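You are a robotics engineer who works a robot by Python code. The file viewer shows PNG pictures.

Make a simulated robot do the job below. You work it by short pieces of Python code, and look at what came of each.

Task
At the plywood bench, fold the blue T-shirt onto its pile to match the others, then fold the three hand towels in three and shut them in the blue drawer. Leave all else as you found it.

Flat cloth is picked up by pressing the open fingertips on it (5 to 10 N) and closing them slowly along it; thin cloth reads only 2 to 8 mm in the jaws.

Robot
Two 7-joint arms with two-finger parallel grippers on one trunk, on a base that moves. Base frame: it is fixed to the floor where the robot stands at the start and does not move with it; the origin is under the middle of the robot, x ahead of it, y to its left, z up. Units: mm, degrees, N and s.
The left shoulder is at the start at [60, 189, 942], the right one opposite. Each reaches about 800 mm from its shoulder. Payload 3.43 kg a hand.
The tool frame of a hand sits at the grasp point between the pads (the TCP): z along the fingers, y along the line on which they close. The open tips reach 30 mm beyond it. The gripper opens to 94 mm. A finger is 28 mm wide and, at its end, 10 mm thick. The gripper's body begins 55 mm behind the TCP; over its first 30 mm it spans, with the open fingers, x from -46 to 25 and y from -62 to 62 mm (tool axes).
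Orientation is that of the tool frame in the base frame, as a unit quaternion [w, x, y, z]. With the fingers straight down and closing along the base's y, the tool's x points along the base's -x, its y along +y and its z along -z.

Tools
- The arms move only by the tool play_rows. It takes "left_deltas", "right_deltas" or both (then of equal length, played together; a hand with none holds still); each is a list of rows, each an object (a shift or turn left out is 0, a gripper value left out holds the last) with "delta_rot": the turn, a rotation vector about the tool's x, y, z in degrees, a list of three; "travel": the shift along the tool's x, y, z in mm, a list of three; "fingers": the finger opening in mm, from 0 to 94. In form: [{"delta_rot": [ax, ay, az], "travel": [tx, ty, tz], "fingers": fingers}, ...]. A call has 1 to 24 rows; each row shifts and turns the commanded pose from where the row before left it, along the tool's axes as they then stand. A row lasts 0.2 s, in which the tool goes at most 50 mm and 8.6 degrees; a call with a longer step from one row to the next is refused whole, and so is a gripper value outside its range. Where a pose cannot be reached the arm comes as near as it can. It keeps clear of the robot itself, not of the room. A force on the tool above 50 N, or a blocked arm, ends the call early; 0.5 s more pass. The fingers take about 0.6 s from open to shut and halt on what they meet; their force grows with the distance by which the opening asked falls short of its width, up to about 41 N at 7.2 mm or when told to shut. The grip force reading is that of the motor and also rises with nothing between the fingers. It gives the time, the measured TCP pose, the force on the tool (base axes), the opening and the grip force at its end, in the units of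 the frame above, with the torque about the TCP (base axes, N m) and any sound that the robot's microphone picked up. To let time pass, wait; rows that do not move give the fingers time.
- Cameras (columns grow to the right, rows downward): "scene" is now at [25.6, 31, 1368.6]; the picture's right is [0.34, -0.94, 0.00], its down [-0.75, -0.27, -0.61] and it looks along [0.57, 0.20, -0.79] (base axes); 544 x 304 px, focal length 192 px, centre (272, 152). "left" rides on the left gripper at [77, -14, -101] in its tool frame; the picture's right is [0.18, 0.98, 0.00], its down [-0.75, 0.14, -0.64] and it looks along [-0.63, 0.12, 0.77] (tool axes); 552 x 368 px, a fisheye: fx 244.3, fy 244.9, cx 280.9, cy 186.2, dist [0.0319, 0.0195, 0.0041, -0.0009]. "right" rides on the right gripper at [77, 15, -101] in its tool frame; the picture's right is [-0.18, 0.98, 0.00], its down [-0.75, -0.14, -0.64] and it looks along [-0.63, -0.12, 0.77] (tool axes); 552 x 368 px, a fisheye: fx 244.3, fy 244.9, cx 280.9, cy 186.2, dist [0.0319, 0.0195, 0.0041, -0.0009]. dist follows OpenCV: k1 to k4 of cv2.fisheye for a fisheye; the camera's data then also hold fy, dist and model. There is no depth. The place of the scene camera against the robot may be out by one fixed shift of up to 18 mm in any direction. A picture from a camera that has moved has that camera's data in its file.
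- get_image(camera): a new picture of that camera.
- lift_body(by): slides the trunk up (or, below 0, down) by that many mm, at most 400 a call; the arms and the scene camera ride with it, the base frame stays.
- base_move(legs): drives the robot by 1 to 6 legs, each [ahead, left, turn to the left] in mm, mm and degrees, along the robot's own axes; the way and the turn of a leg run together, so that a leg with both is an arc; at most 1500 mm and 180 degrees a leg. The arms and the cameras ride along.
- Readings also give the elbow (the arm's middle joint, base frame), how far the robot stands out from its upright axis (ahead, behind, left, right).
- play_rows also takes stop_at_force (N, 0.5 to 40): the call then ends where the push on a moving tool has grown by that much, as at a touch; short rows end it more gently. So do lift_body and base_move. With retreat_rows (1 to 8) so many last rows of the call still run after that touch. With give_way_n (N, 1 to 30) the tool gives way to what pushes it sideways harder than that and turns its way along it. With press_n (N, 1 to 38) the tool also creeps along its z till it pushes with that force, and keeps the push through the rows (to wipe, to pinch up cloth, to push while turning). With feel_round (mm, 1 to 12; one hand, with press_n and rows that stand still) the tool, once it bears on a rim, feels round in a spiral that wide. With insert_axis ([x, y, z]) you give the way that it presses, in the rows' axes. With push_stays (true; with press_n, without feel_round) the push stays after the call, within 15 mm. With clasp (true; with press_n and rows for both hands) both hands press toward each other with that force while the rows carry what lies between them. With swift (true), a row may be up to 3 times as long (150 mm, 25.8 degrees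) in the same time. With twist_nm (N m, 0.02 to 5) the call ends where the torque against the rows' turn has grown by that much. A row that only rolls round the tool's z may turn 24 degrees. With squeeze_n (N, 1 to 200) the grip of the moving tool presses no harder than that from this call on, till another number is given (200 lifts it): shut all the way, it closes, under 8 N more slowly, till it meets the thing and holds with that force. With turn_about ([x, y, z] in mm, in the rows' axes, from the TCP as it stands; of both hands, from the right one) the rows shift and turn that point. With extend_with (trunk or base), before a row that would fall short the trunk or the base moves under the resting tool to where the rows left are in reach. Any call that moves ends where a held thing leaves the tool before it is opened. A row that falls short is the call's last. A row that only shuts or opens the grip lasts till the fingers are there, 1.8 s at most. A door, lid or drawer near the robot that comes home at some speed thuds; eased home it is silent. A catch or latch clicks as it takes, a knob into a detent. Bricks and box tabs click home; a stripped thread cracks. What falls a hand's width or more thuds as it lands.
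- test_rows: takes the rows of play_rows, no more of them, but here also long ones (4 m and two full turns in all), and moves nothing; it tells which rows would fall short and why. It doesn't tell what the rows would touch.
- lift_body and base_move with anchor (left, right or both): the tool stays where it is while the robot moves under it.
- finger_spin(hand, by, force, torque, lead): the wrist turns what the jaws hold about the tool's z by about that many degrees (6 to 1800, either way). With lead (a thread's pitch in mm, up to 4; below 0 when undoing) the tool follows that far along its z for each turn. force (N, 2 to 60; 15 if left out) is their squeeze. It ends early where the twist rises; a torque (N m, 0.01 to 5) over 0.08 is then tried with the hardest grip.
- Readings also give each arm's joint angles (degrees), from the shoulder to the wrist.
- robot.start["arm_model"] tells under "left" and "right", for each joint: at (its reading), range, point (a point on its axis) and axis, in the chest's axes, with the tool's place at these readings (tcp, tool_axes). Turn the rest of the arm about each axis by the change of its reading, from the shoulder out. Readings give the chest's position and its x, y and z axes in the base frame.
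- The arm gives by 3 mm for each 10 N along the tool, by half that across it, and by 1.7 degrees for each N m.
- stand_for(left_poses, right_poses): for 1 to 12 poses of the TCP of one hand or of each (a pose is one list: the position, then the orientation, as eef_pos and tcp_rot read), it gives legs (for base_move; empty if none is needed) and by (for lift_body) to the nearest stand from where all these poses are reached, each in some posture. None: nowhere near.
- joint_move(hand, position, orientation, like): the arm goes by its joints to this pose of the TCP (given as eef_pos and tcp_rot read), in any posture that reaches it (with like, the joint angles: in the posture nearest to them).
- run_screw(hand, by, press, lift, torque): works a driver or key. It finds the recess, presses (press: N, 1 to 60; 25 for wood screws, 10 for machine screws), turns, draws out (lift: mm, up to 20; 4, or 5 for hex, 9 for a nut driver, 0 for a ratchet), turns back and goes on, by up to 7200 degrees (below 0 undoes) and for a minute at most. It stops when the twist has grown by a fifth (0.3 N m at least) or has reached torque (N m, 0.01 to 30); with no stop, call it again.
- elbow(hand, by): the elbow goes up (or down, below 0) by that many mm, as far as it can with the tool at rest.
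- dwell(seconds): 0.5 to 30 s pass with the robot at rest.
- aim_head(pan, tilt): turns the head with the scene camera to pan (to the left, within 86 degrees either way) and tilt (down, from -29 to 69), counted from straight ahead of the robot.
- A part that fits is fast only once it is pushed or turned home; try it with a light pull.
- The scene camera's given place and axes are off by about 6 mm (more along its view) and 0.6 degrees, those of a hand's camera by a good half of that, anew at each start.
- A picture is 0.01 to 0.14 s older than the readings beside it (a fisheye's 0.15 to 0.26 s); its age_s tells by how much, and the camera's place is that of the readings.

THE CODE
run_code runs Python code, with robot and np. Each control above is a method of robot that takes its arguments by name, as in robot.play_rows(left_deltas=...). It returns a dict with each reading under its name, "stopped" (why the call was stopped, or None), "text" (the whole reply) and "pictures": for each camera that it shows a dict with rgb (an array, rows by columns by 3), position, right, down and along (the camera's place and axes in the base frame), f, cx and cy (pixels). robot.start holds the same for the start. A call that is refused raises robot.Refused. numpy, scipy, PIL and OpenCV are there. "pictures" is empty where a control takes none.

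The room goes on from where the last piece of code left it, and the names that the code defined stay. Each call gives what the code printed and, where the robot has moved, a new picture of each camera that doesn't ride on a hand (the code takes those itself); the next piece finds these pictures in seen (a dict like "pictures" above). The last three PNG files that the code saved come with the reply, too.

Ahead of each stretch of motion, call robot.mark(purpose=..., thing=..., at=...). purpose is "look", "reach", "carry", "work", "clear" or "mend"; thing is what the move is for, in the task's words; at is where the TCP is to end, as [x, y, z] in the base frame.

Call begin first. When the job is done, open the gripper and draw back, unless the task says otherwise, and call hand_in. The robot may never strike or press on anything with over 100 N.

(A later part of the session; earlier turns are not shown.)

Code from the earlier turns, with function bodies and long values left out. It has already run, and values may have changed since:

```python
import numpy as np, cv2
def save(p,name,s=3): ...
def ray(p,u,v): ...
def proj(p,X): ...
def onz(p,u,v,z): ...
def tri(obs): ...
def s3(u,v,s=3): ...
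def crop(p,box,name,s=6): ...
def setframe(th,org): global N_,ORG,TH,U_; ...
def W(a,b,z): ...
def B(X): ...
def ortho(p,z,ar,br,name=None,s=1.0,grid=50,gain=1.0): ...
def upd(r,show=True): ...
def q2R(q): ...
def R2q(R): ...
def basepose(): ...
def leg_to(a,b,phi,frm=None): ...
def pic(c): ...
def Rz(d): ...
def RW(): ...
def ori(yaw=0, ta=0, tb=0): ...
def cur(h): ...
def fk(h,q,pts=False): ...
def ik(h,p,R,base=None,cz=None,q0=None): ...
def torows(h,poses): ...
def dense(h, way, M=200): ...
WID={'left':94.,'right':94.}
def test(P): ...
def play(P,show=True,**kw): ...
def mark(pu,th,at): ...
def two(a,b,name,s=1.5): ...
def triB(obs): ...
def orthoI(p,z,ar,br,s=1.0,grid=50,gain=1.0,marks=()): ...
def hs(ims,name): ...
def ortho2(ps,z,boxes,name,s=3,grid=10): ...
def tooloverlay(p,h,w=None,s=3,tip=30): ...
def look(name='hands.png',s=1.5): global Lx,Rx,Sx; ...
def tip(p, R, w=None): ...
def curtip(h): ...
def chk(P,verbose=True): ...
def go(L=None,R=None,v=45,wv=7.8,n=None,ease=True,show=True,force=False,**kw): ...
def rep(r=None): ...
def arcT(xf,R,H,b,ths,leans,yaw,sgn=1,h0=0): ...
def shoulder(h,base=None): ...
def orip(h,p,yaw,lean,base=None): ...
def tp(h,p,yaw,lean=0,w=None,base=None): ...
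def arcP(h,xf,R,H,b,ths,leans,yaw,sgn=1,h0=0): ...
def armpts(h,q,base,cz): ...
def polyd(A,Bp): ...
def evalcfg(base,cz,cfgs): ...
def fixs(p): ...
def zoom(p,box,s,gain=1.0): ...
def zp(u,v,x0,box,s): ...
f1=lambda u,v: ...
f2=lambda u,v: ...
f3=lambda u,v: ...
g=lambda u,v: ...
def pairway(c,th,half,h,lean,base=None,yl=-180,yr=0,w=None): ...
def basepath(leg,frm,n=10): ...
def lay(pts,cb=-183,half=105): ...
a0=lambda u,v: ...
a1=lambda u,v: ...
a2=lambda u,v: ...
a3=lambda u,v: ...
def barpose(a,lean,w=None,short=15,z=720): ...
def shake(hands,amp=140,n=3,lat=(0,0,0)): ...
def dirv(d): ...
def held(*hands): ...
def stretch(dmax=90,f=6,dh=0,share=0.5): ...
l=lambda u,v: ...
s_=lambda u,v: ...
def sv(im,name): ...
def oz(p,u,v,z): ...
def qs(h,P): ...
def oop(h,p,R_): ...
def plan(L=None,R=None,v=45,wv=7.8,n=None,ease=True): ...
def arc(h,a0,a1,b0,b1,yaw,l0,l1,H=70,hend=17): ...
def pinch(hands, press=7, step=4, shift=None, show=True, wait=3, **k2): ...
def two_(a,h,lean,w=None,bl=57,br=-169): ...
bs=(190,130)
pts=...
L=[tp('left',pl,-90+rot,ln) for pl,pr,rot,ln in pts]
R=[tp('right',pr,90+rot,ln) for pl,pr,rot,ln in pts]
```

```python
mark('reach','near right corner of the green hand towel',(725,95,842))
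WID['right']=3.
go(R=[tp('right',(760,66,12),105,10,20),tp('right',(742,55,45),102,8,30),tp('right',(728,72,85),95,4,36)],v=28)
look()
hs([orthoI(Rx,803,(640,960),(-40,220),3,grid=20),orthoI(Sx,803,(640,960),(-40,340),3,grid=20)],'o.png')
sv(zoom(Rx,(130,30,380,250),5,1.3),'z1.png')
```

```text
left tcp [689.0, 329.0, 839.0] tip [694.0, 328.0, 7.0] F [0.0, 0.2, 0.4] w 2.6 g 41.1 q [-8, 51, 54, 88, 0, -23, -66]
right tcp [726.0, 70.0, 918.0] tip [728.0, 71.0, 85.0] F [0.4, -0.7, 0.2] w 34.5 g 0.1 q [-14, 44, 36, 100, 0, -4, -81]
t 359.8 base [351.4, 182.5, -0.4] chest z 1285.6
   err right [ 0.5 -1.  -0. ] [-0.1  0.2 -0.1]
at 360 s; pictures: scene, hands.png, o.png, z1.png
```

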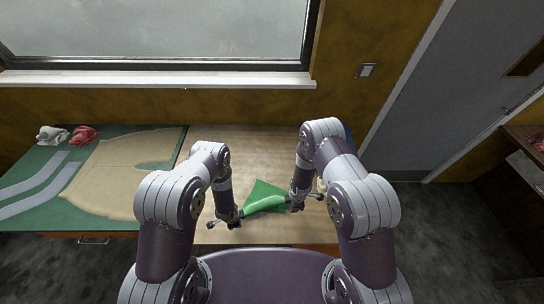

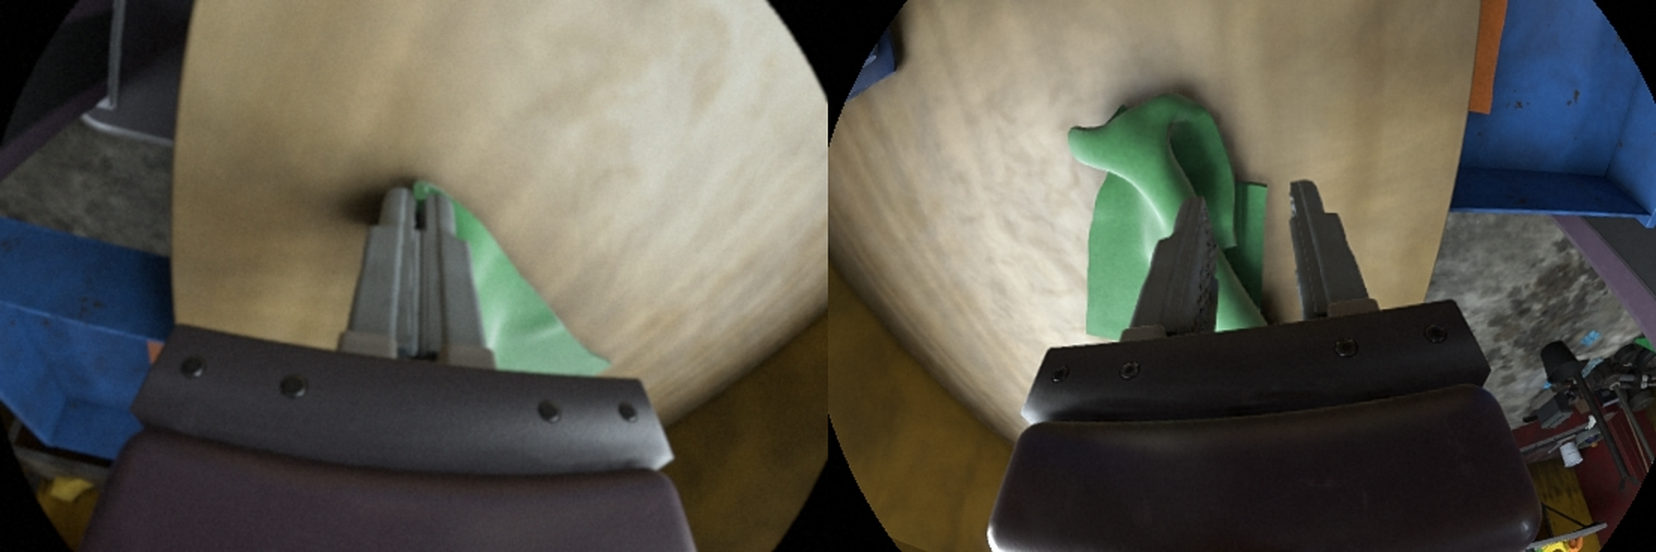

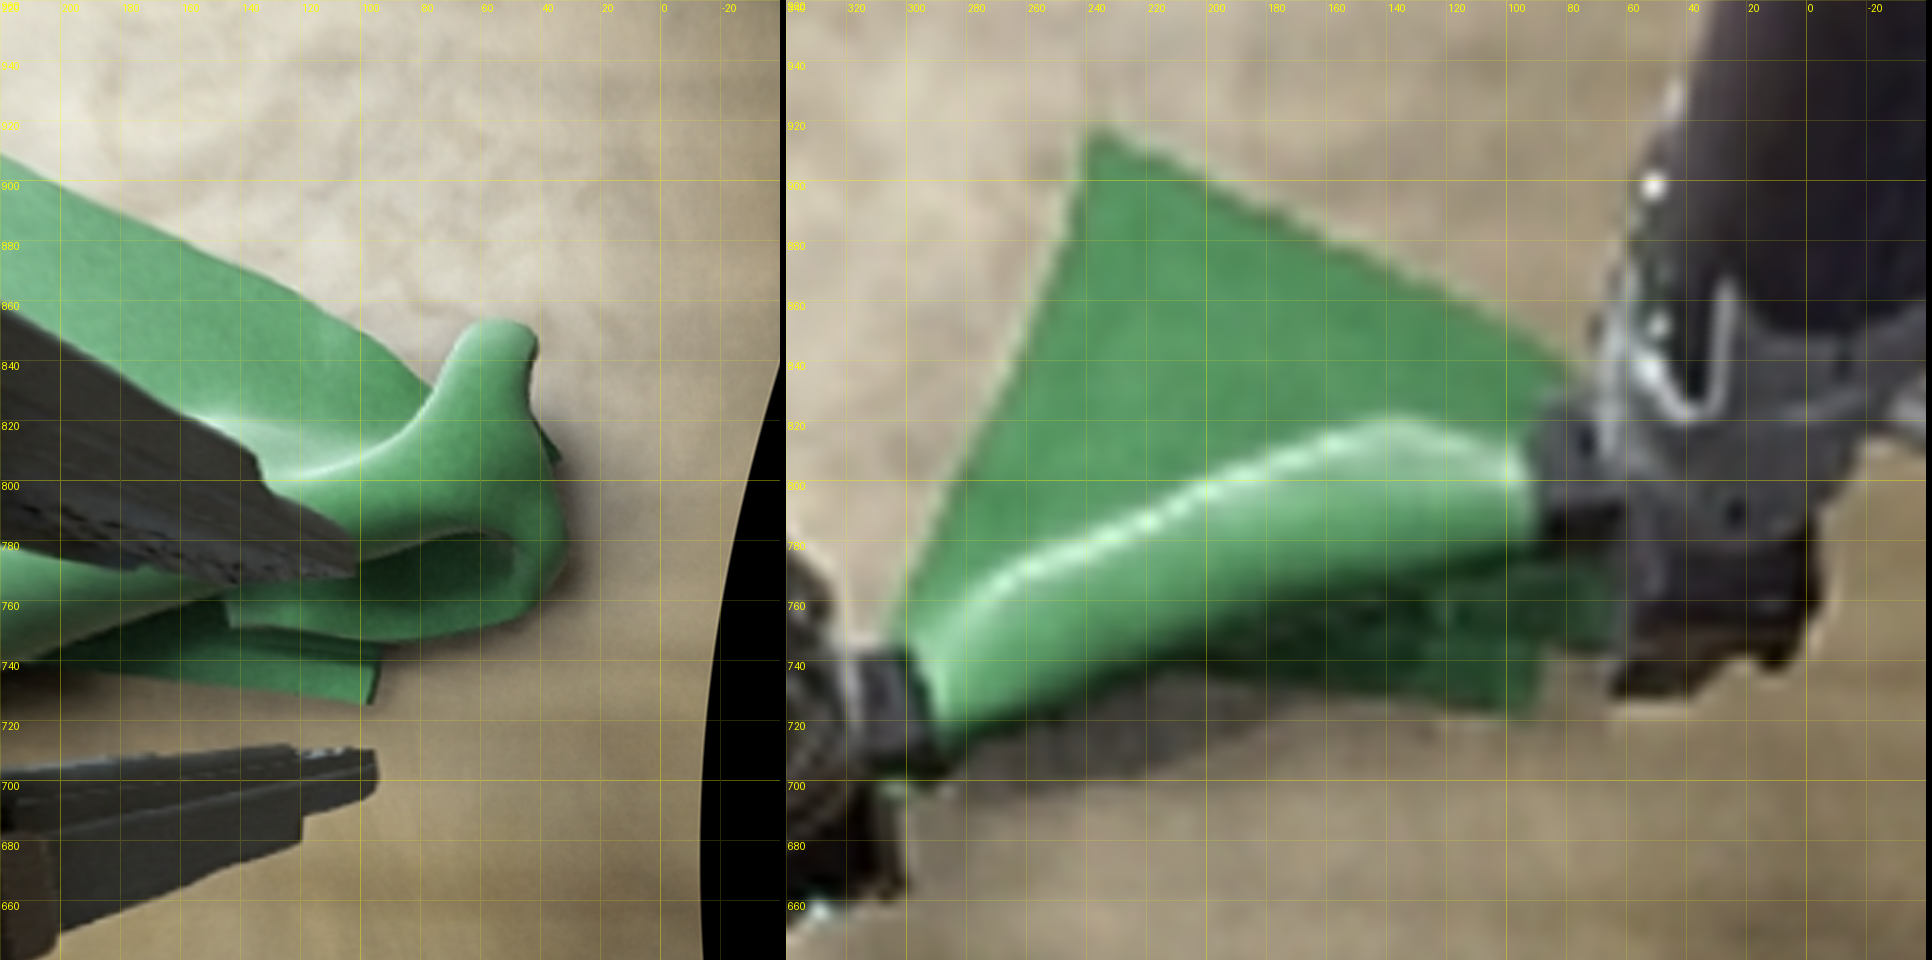

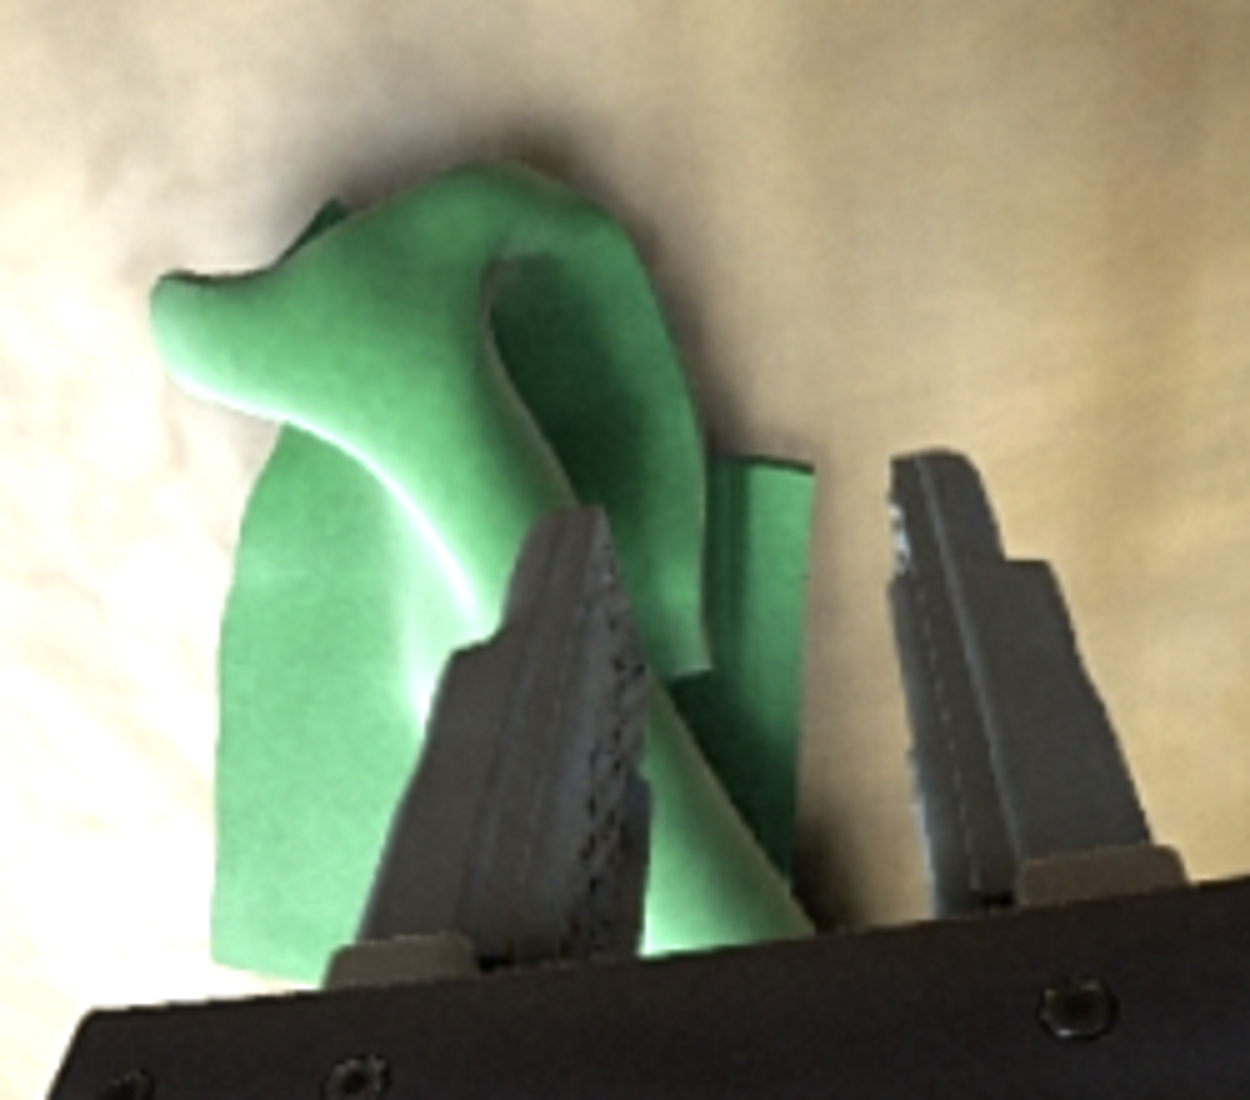

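```python
go(R=[tp('right',(708,106,35),96,7,28),tp('right',(712,111,9),96,8,28),tp('right',(728,112,7),96,8,28)],v=22,show=False)
r=pinch(['right'],press=6,shift={'right':(11,1,1.5)},squeeze_n=35); held('right')
look()
sv(zoom(Rx,(130,30,380,250),5,1.3),'z1.png')
```

```text
left tcp [689.0, 329.0, 839.0] tip [694.0, 328.0, 7.0] F [-0.1, 0.0, 0.5] w 2.6 g 41.2 q [-8, 51, 54, 88, 0, -23, -66]
right tcp [736.0, 113.0, 835.0] tip [740.0, 115.0, 2.0] F [-1.4, 0.3, 6.9] w 2.6 g 41.2 q [-20, 61, 37, 85, -2, -10, -74]
t 363.7 base [351.4, 182.5, -0.4] chest z 1286.0
at 364 s; pictures: scene, hands.png, z1.png
```

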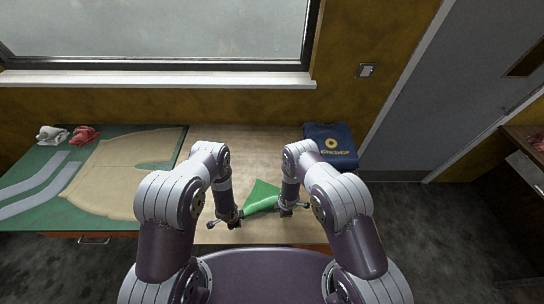

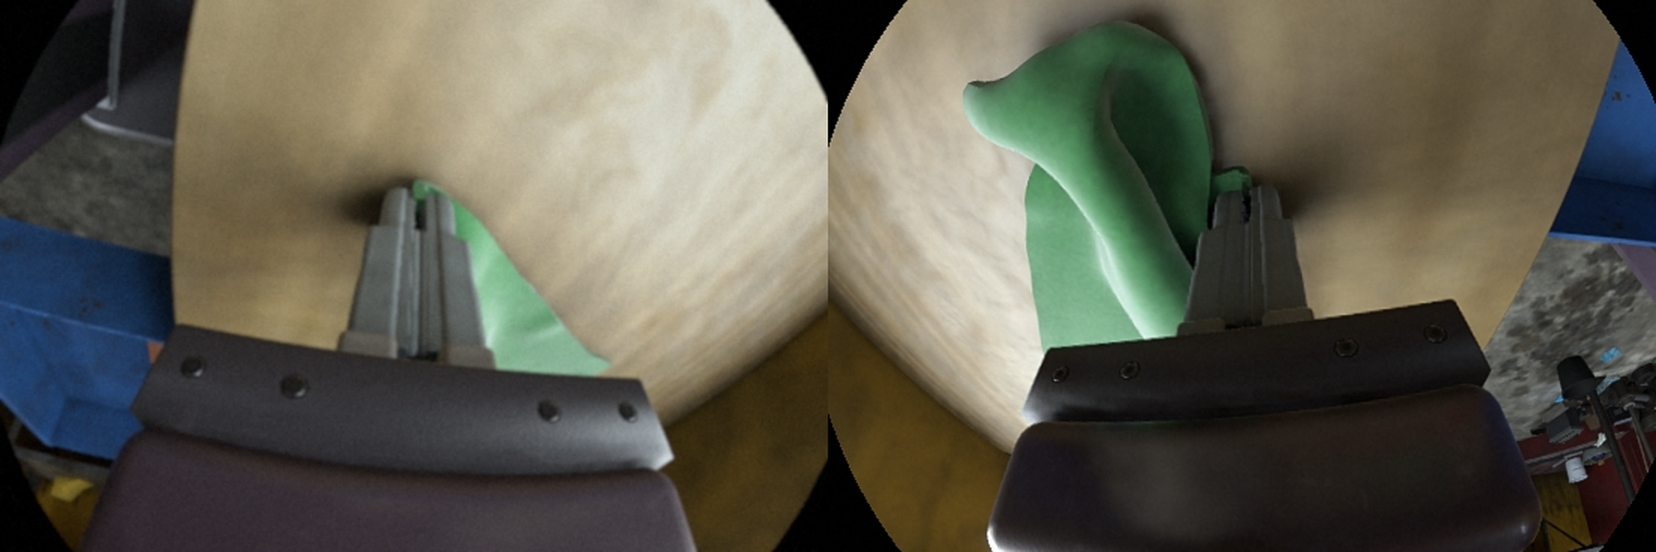

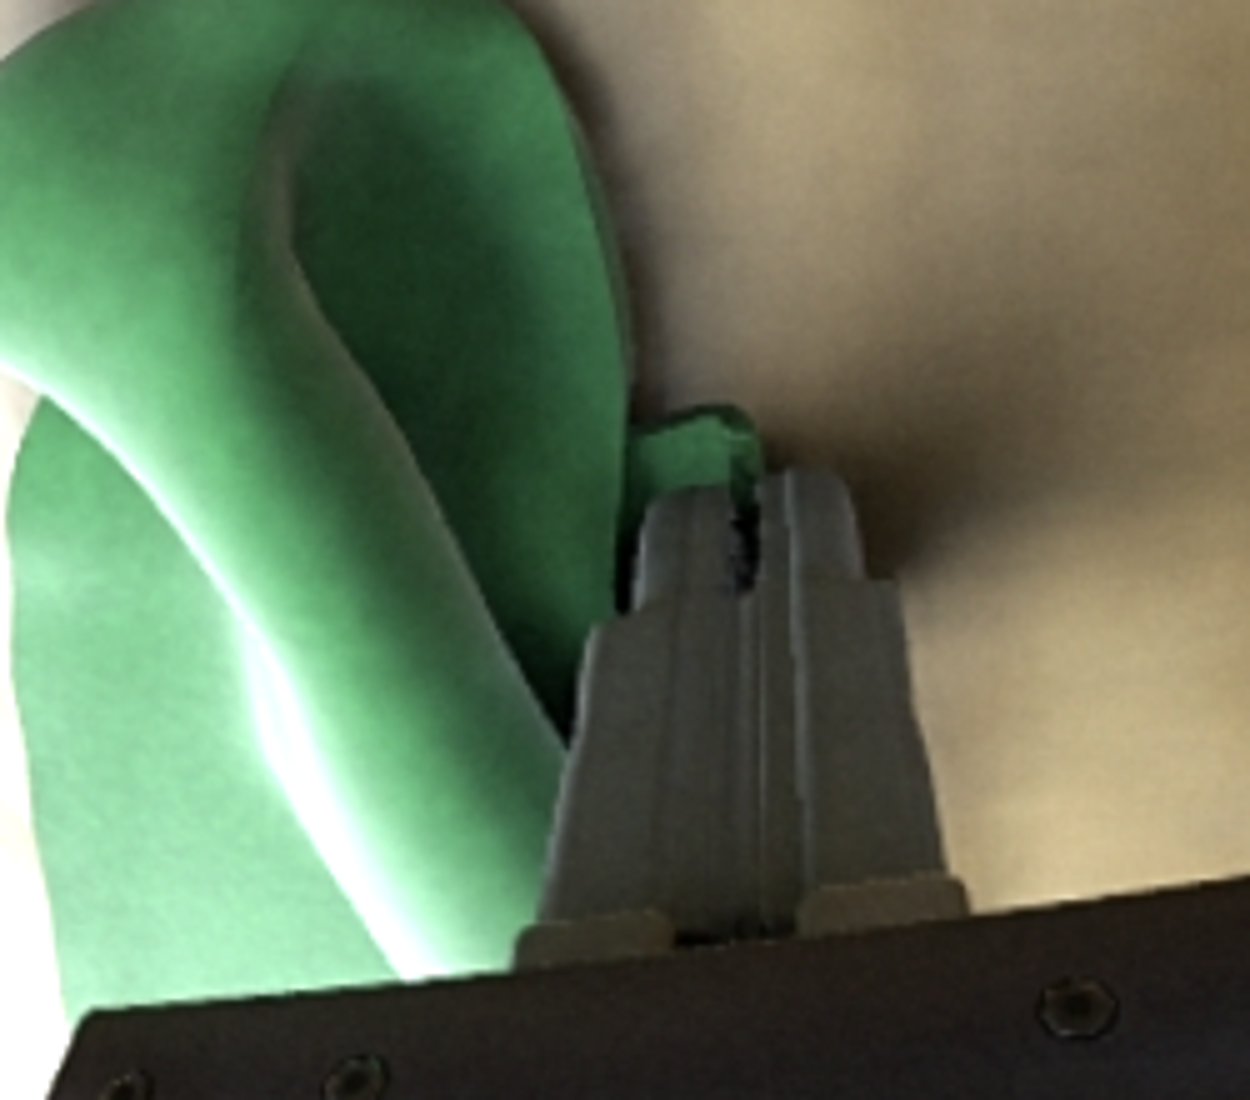

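```python
mark('work','green hand towel, spread it',(830,95,1130))
pts=[((690,326,18),(692,102,18),0,10),((700,324,100),(700,97,100),0,10),((750,324,210),(750,97,210),0,16),((830,324,300),(830,97,300),0,24)]
L=[tp('left',pl,-90+rot,ln) for pl,pr,rot,ln in pts]; R=[tp('right',pr,90+rot,ln) for pl,pr,rot,ln in pts]
go(L=L,R=R,v=36)
look()
sv(zoom(Sx,(190,110,350,230),8,1.2),'z2.png')
```

```text
left tcp [819.0, 325.0, 1130.0] tip [831.0, 324.0, 299.0] F [0.0, -0.1, 0.1] w 2.6 g 41.0 q [-6, 8, 36, 106, 0, 6, -84]
right tcp [818.0, 95.0, 1129.0] tip [830.0, 97.0, 298.0] F [0.6, -0.2, 0.0] w 2.3 g 40.7 q [-14, 18, 22, 112, 1, 5, -77]
t 366.6 base [351.4, 182.5, -0.4] chest z 1286.2
   err left [ 1.4 -0.3 -0.8] [-0.   0.2 -0.1]
   err right [-0.1  0.4 -1.8] [0.  0.3 0.1]
at 367 s; pictures: scene, hands.png, z2.png
```

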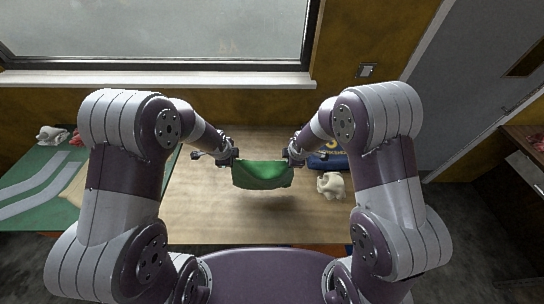

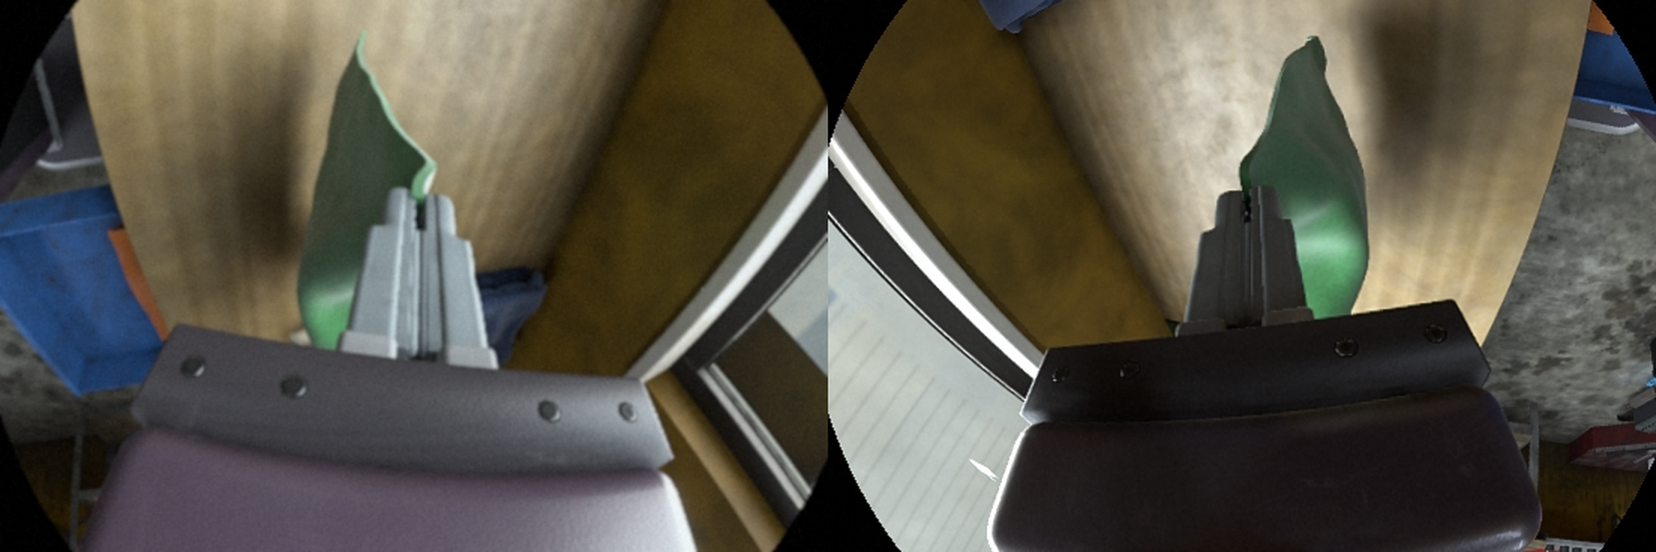

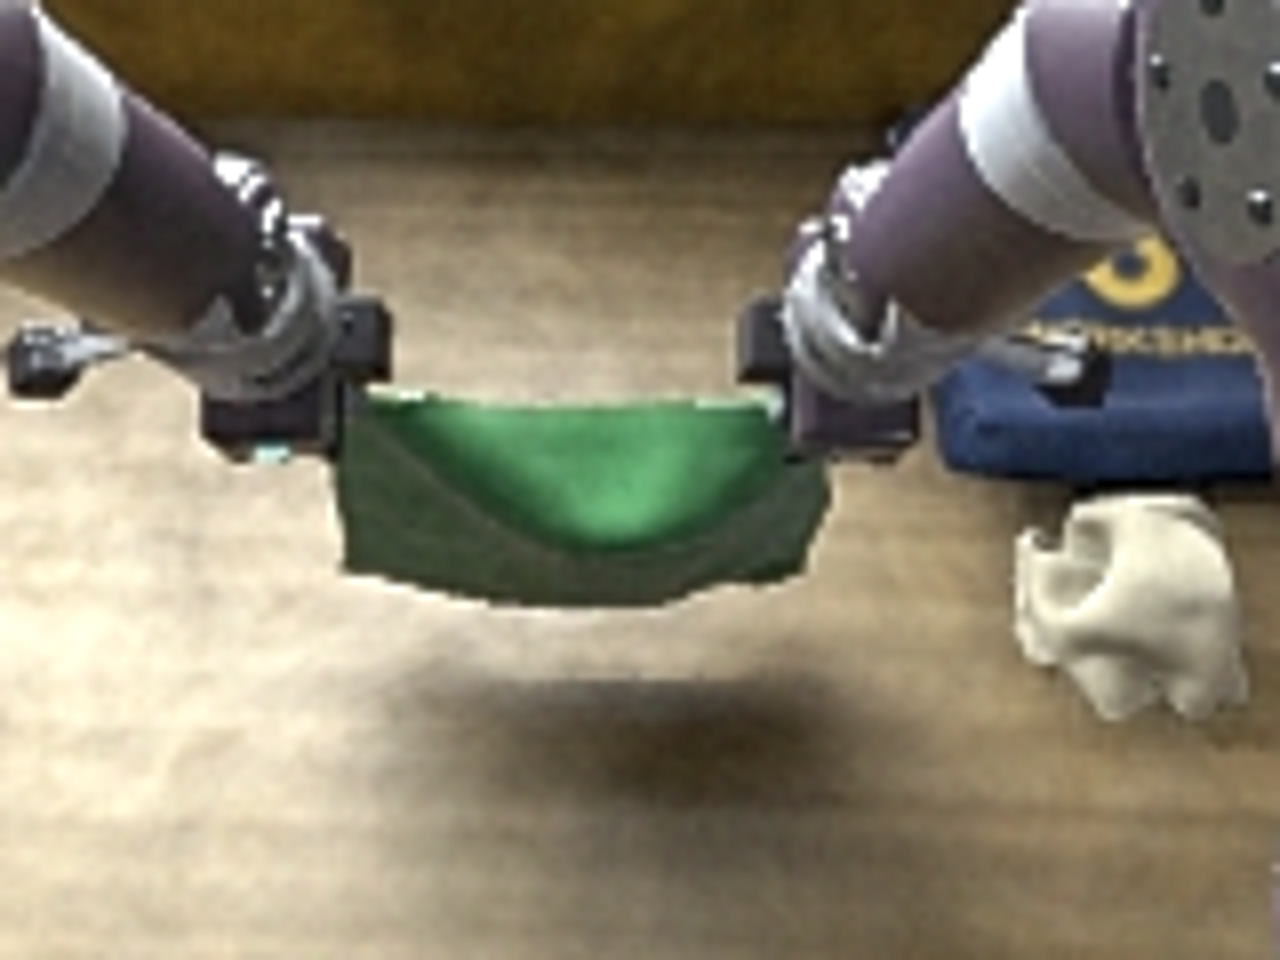

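```python
look(); bs=(190,110)
sv(zoom(Sx,(190,110,350,230),8,1.2),'z2.png')
print('left bottom',triB([(Sx,*zp(345,570,0,bs,8)),(Lx,362/1.5,32/1.5)]))
print('right bottom',triB([(Sx,*zp(805,572,0,bs,8)),(Rx,(1315-828)/1.5,38/1.5)]))
```

```text
left bottom (array([879.5, 361.7, 832.1]), [7.2, 7.2])
right bottom (array([847.2,  65.4, 893.5]), [0.3, 0.3])
at 370 s; pictures: hands.png, z2.png
```

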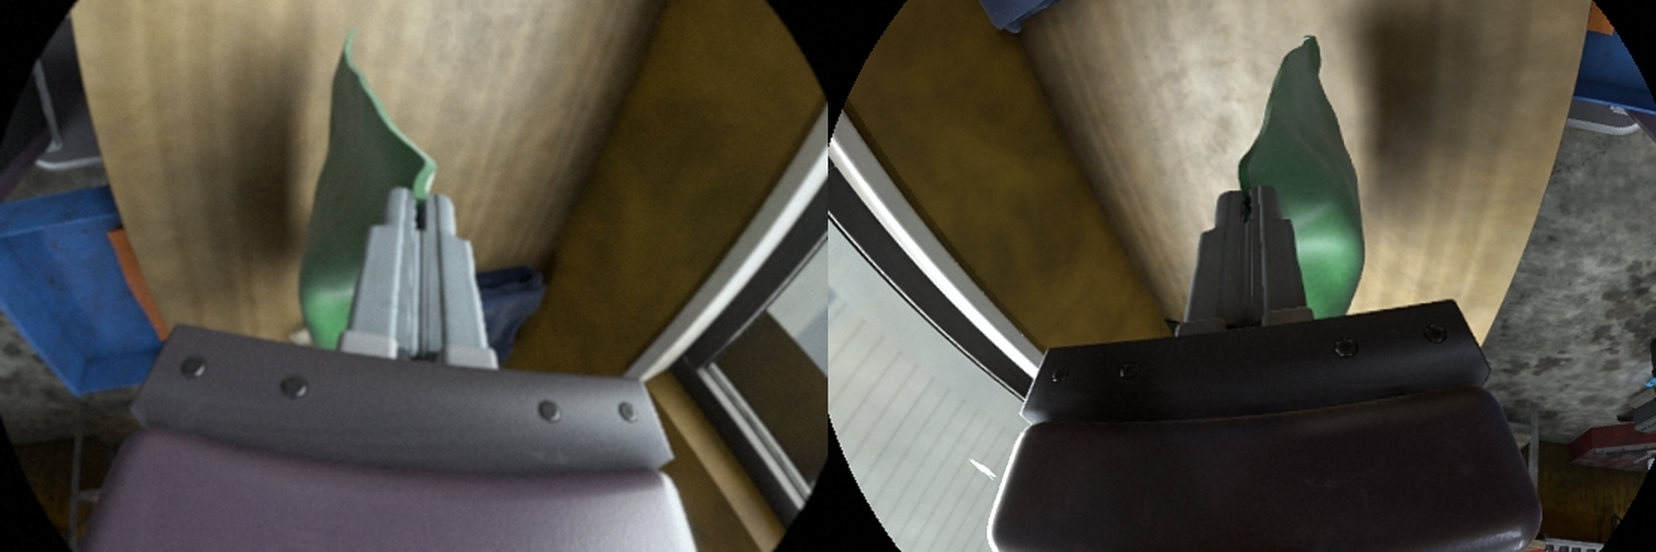

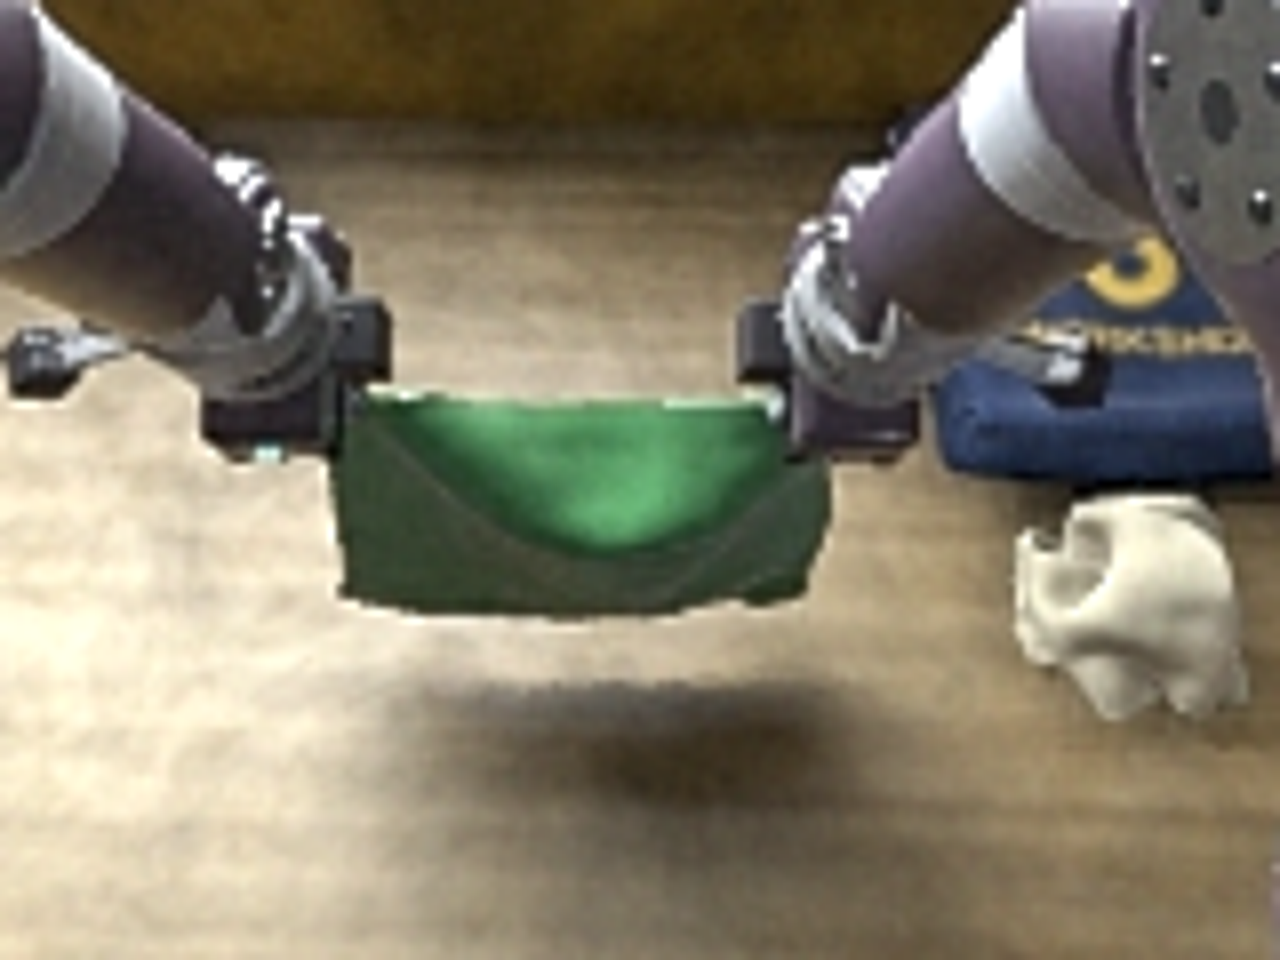

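```python
def lay(th,mid,span,h,ln):
    e=np.array([np.sin(np.radians(th)),-np.cos(np.radians(th))]); m=np.array(mid,float)
    return tp('left',(*(m-e*span/2),h),-90+th,ln[0]),tp('right',(*(m+e*span/2),h),90+th,ln[1])
t=np.array([0.819,-0.574]); mf=np.array([720,285.])
mark('work','green hand towel, spread it',(645,178,840))
way=[lay(-20,(875,185),252,285,(28,22)),lay(-35,mf+235*t,260,250,(32,18)),lay(-35,mf+165*t,260,175,(28,16)),lay(-35,mf+80*t,260,85,(22,14)),lay(-35,mf+28*t,260,32,(16,12)),lay(-35,mf,260,7,(12,10))]
L,R=map(list,zip(*way))
go(L=L,R=R,v=34)
look()
sv(orthoI(Sx,802,(580,1080),(-80,460),2,grid=20),'o.png')
```

```text
left tcp [788.0, 391.0, 840.0] tip [795.0, 391.0, 8.0] F [0.6, -1.2, 3.8] w 2.6 g 41.3 q [4, 60, 38, 81, -1, -11, -127]
right tcp [643.0, 176.0, 841.0] tip [647.0, 179.0, 8.0] F [2.7, 0.6, 8.8] w 2.0 g 41.3 q [-39, 56, 45, 92, 1, -23, -17]
t 373.9 base [351.4, 182.5, -0.4] chest z 1286.2
   err left [-0.1 -0.1  0.7] [-0.2 -0.2 -0.2]
   err right [1.7 0.4 1.1] [-0.1 -0.5 -0.3]
at 374 s; pictures: scene, hands.png, o.png
```

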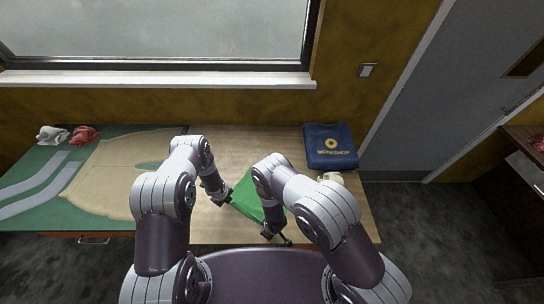

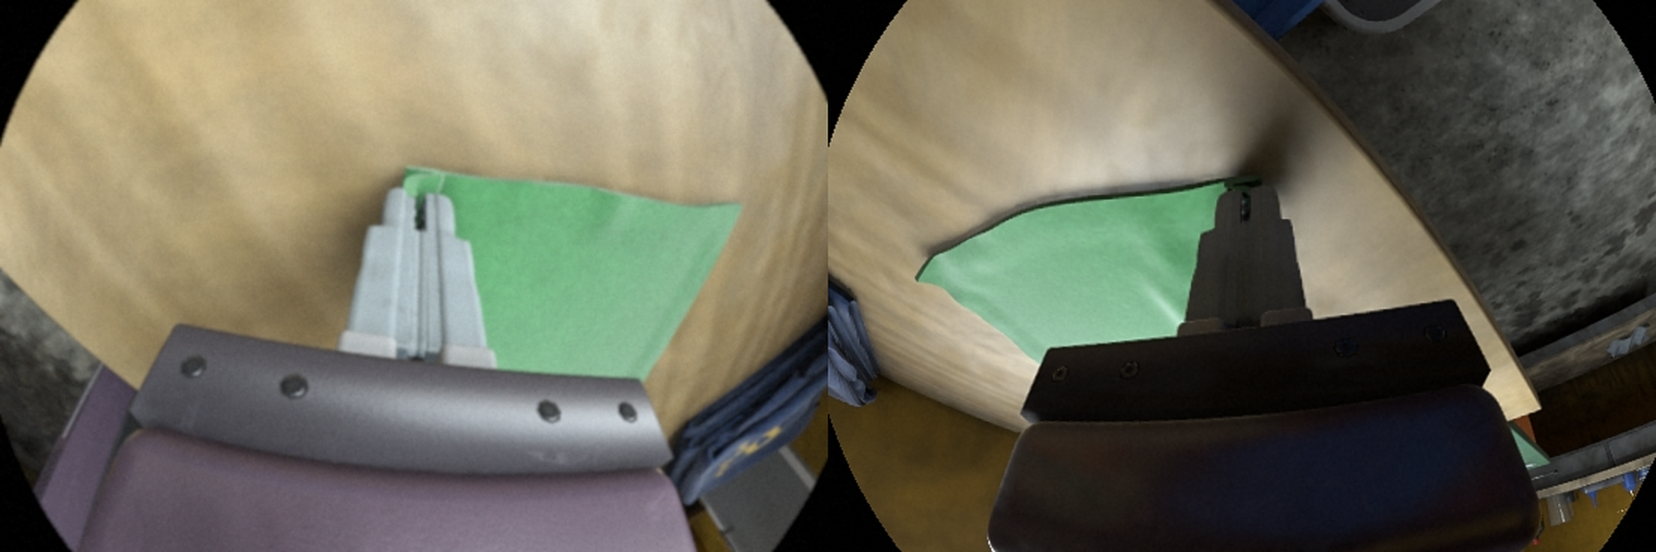

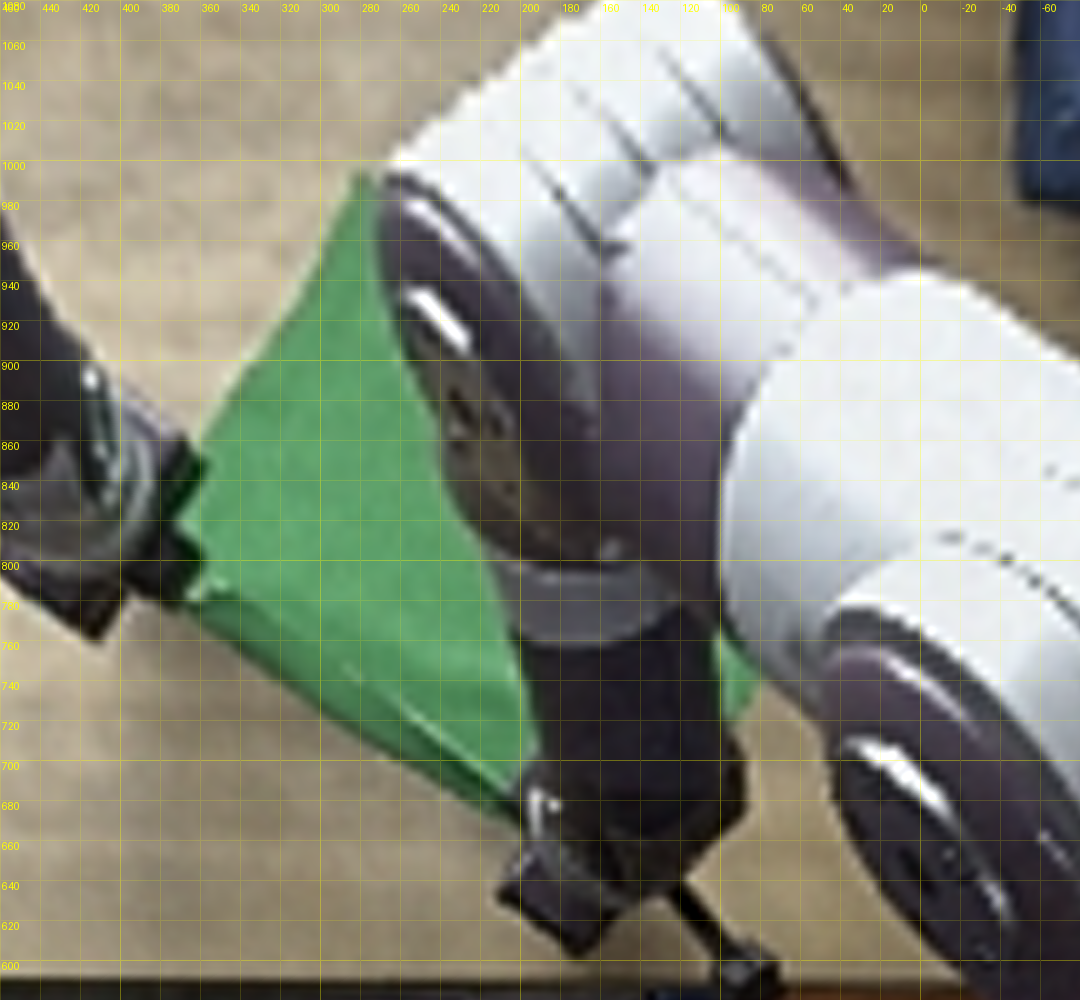

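```python
S_=oz(Rx,(917-828)/1.5,278/1.5,806); print('S',S_,oz(Rx,(917-828)/1.5,278/1.5,815),'T',oz(Lx,741/1.5,206/1.5,802))
L,R=map(list,zip(*[lay(-35,mf-16*t,261,10,(12,10))]))
go(L=L,R=R,v=15,show=False)
mark('reach','far right corner of the green hand towel',(820,45,842))
WID['right']=3.
R=[tp('right',(627,192,10),55,10,16),tp('right',(622,180,45),60,8,26),tp('right',(720,110,80),100,5,36),tp('right',(815,45,65),140,3,36)]
go(R=R,v=40)
look()
hs([orthoI(Rx,803,(740,920),(-40,140),4,grid=20),orthoI(Sx,802,(580,1080),(-80,460),1.44,grid=20)],'o.png')
```

```text
S [845.  44. 806.] [825.  49. 815.] T [1001.  293.  802.]
left tcp [776.0, 401.0, 842.0] tip [782.0, 402.0, 10.0] F [-0.4, 0.2, 1.1] w 2.6 g 41.5 q [5, 58, 40, 83, 1, -13, -131]
right tcp [814.0, 44.0, 896.0] tip [815.0, 44.0, 63.0] F [0.4, -0.1, 0.1] w 33.9 g 0.1 q [-8, 60, 21, 86, 0, 10, -133]
t 378.2 base [351.4, 182.5, -0.4] chest z 1285.8
   err right [ 0.6 -0.8 -1.6] [-0.1  0.4 -0.1]
at 378 s; pictures: scene, hands.png, o.png
```

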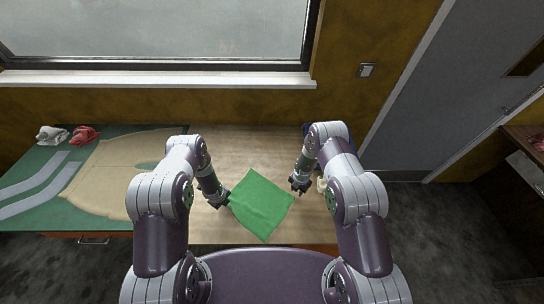

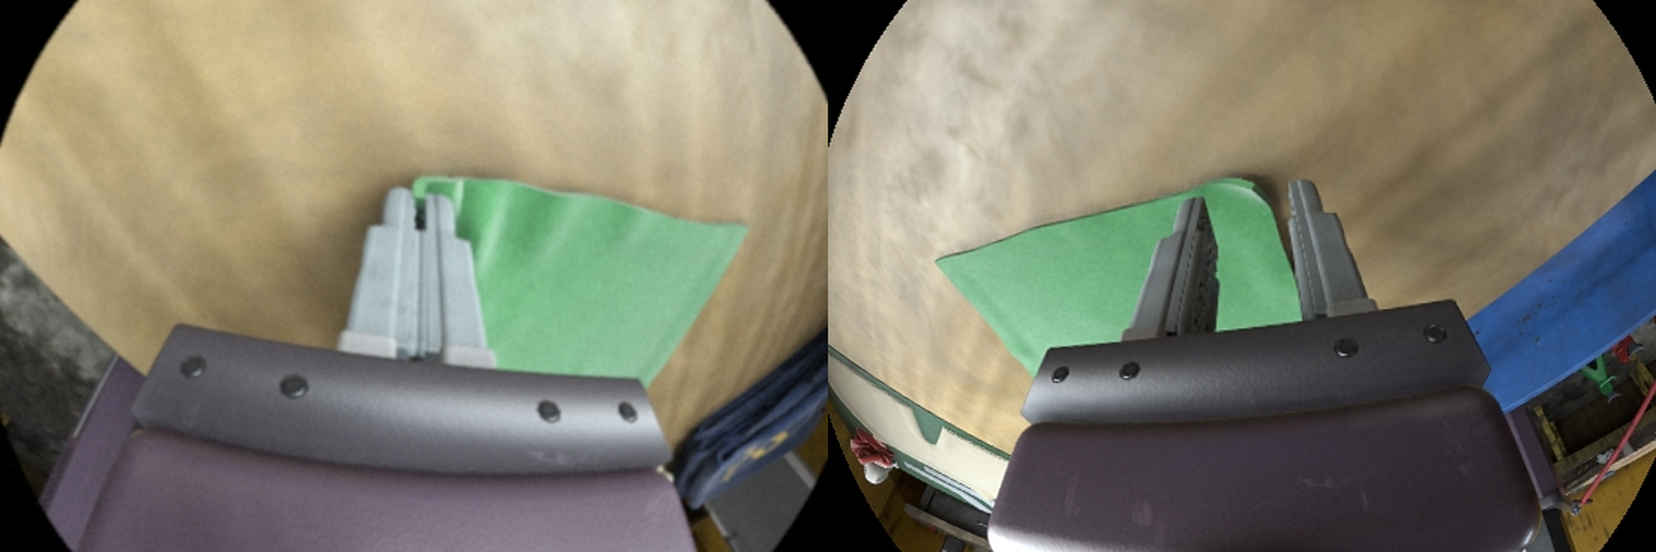

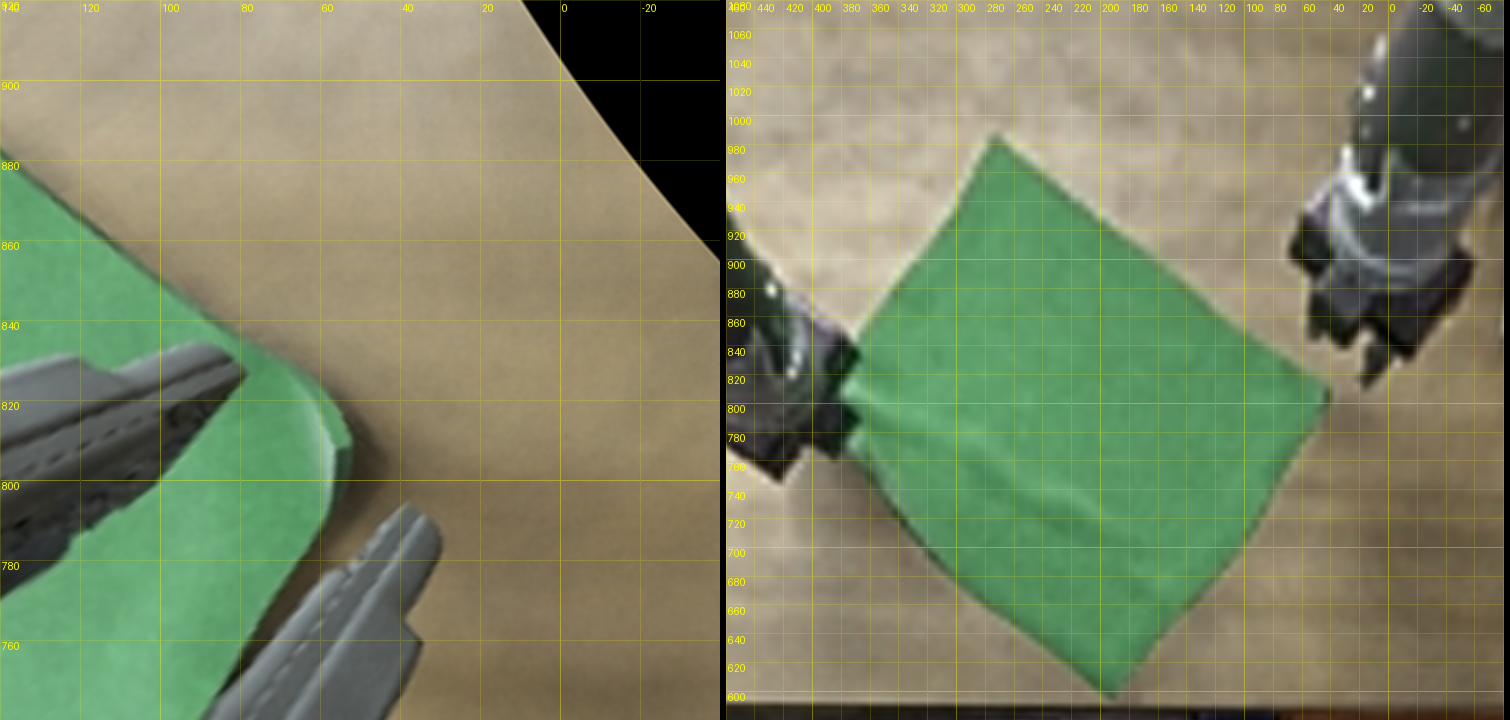

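```python
u=np.array([0.5,0.866,0])
go(R=[tp('right',(800,56,30),148,3,36),tip((794,60,10),ori(150,4*u[0],4*u[1]),36)],v=28,show=False)
WID['right']=34.
r=pinch(['right'],press=6,shift={'right':u*13},squeeze_n=35); held('left','right')
mark('work','green hand towel, turn it square',(646,92,840))
pl,pr=curtip('left'),curtip('right'); c0=(pl+pr)[:2]/2; a0=np.degrees(np.arctan2(*(pl-pr)[1::-1])); d0=np.linalg.norm((pl-pr)[:2]); print(c0,a0,d0)
L=[];R=[]
for f in (0.25,0.5,0.75,1.0):
    c=c0+(np.array([780,208])-c0)*f; an=np.radians(a0+(40.8-a0)*f); d=d0+(346-d0)*min(1,2*f); e=np.array([np.cos(an),np.sin(an)])*d/2
    L.append(tp('left',(*(c+e),9),-125-35*f,12)); R.append(tp('right',(*(c-e),7),150-60*f,5+3*f))
go(L=L,R=R,v=24)
look()
sv(orthoI(Sx,802,(580,1000),(0,420),2.4,grid=20),'o.png')
```

```text
left tcp [776.0, 401.0, 842.0] tip [782.0, 402.0, 10.0] F [-0.2, -0.1, 1.1] w 2.6 g 40.9 q [5, 58, 40, 83, 1, -13, -131]
right tcp [800.0, 71.0, 836.0] tip [801.0, 73.0, 3.0] F [-1.5, 0.5, 8.2] w 2.9 g 40.6 q [-10, 66, 29, 74, 21, 9, -162]
t 382.0 base [351.4, 182.5, -0.4] chest z 1286.0
[791.55478872 237.233393  ] 93.277131129685 330.00490991872334
left tcp [905.0, 321.0, 842.0] tip [911.0, 320.0, 9.0] F [-0.4, -0.1, 0.9] w 2.6 g 41.3 q [-5, 78, 16, 63, -1, 11, -153]
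right tcp [645.0, 93.0, 838.0] tip [649.0, 94.0, 5.0] F [1.1, -0.6, 3.1] w 2.6 g 39.7 q [-24, 32, 89, 62, 3, -11, -69]
t 384.7 base [351.4, 182.5, -0.4] chest z 1289.6
   err left [ 0.1 -1.1  0.4] [0.2 0.3 0. ]
   err right [-0.1 -0.4 -2.2] [-0.3 -0.3  0. ]
at 385 s; pictures: scene, hands.png, o.png
```

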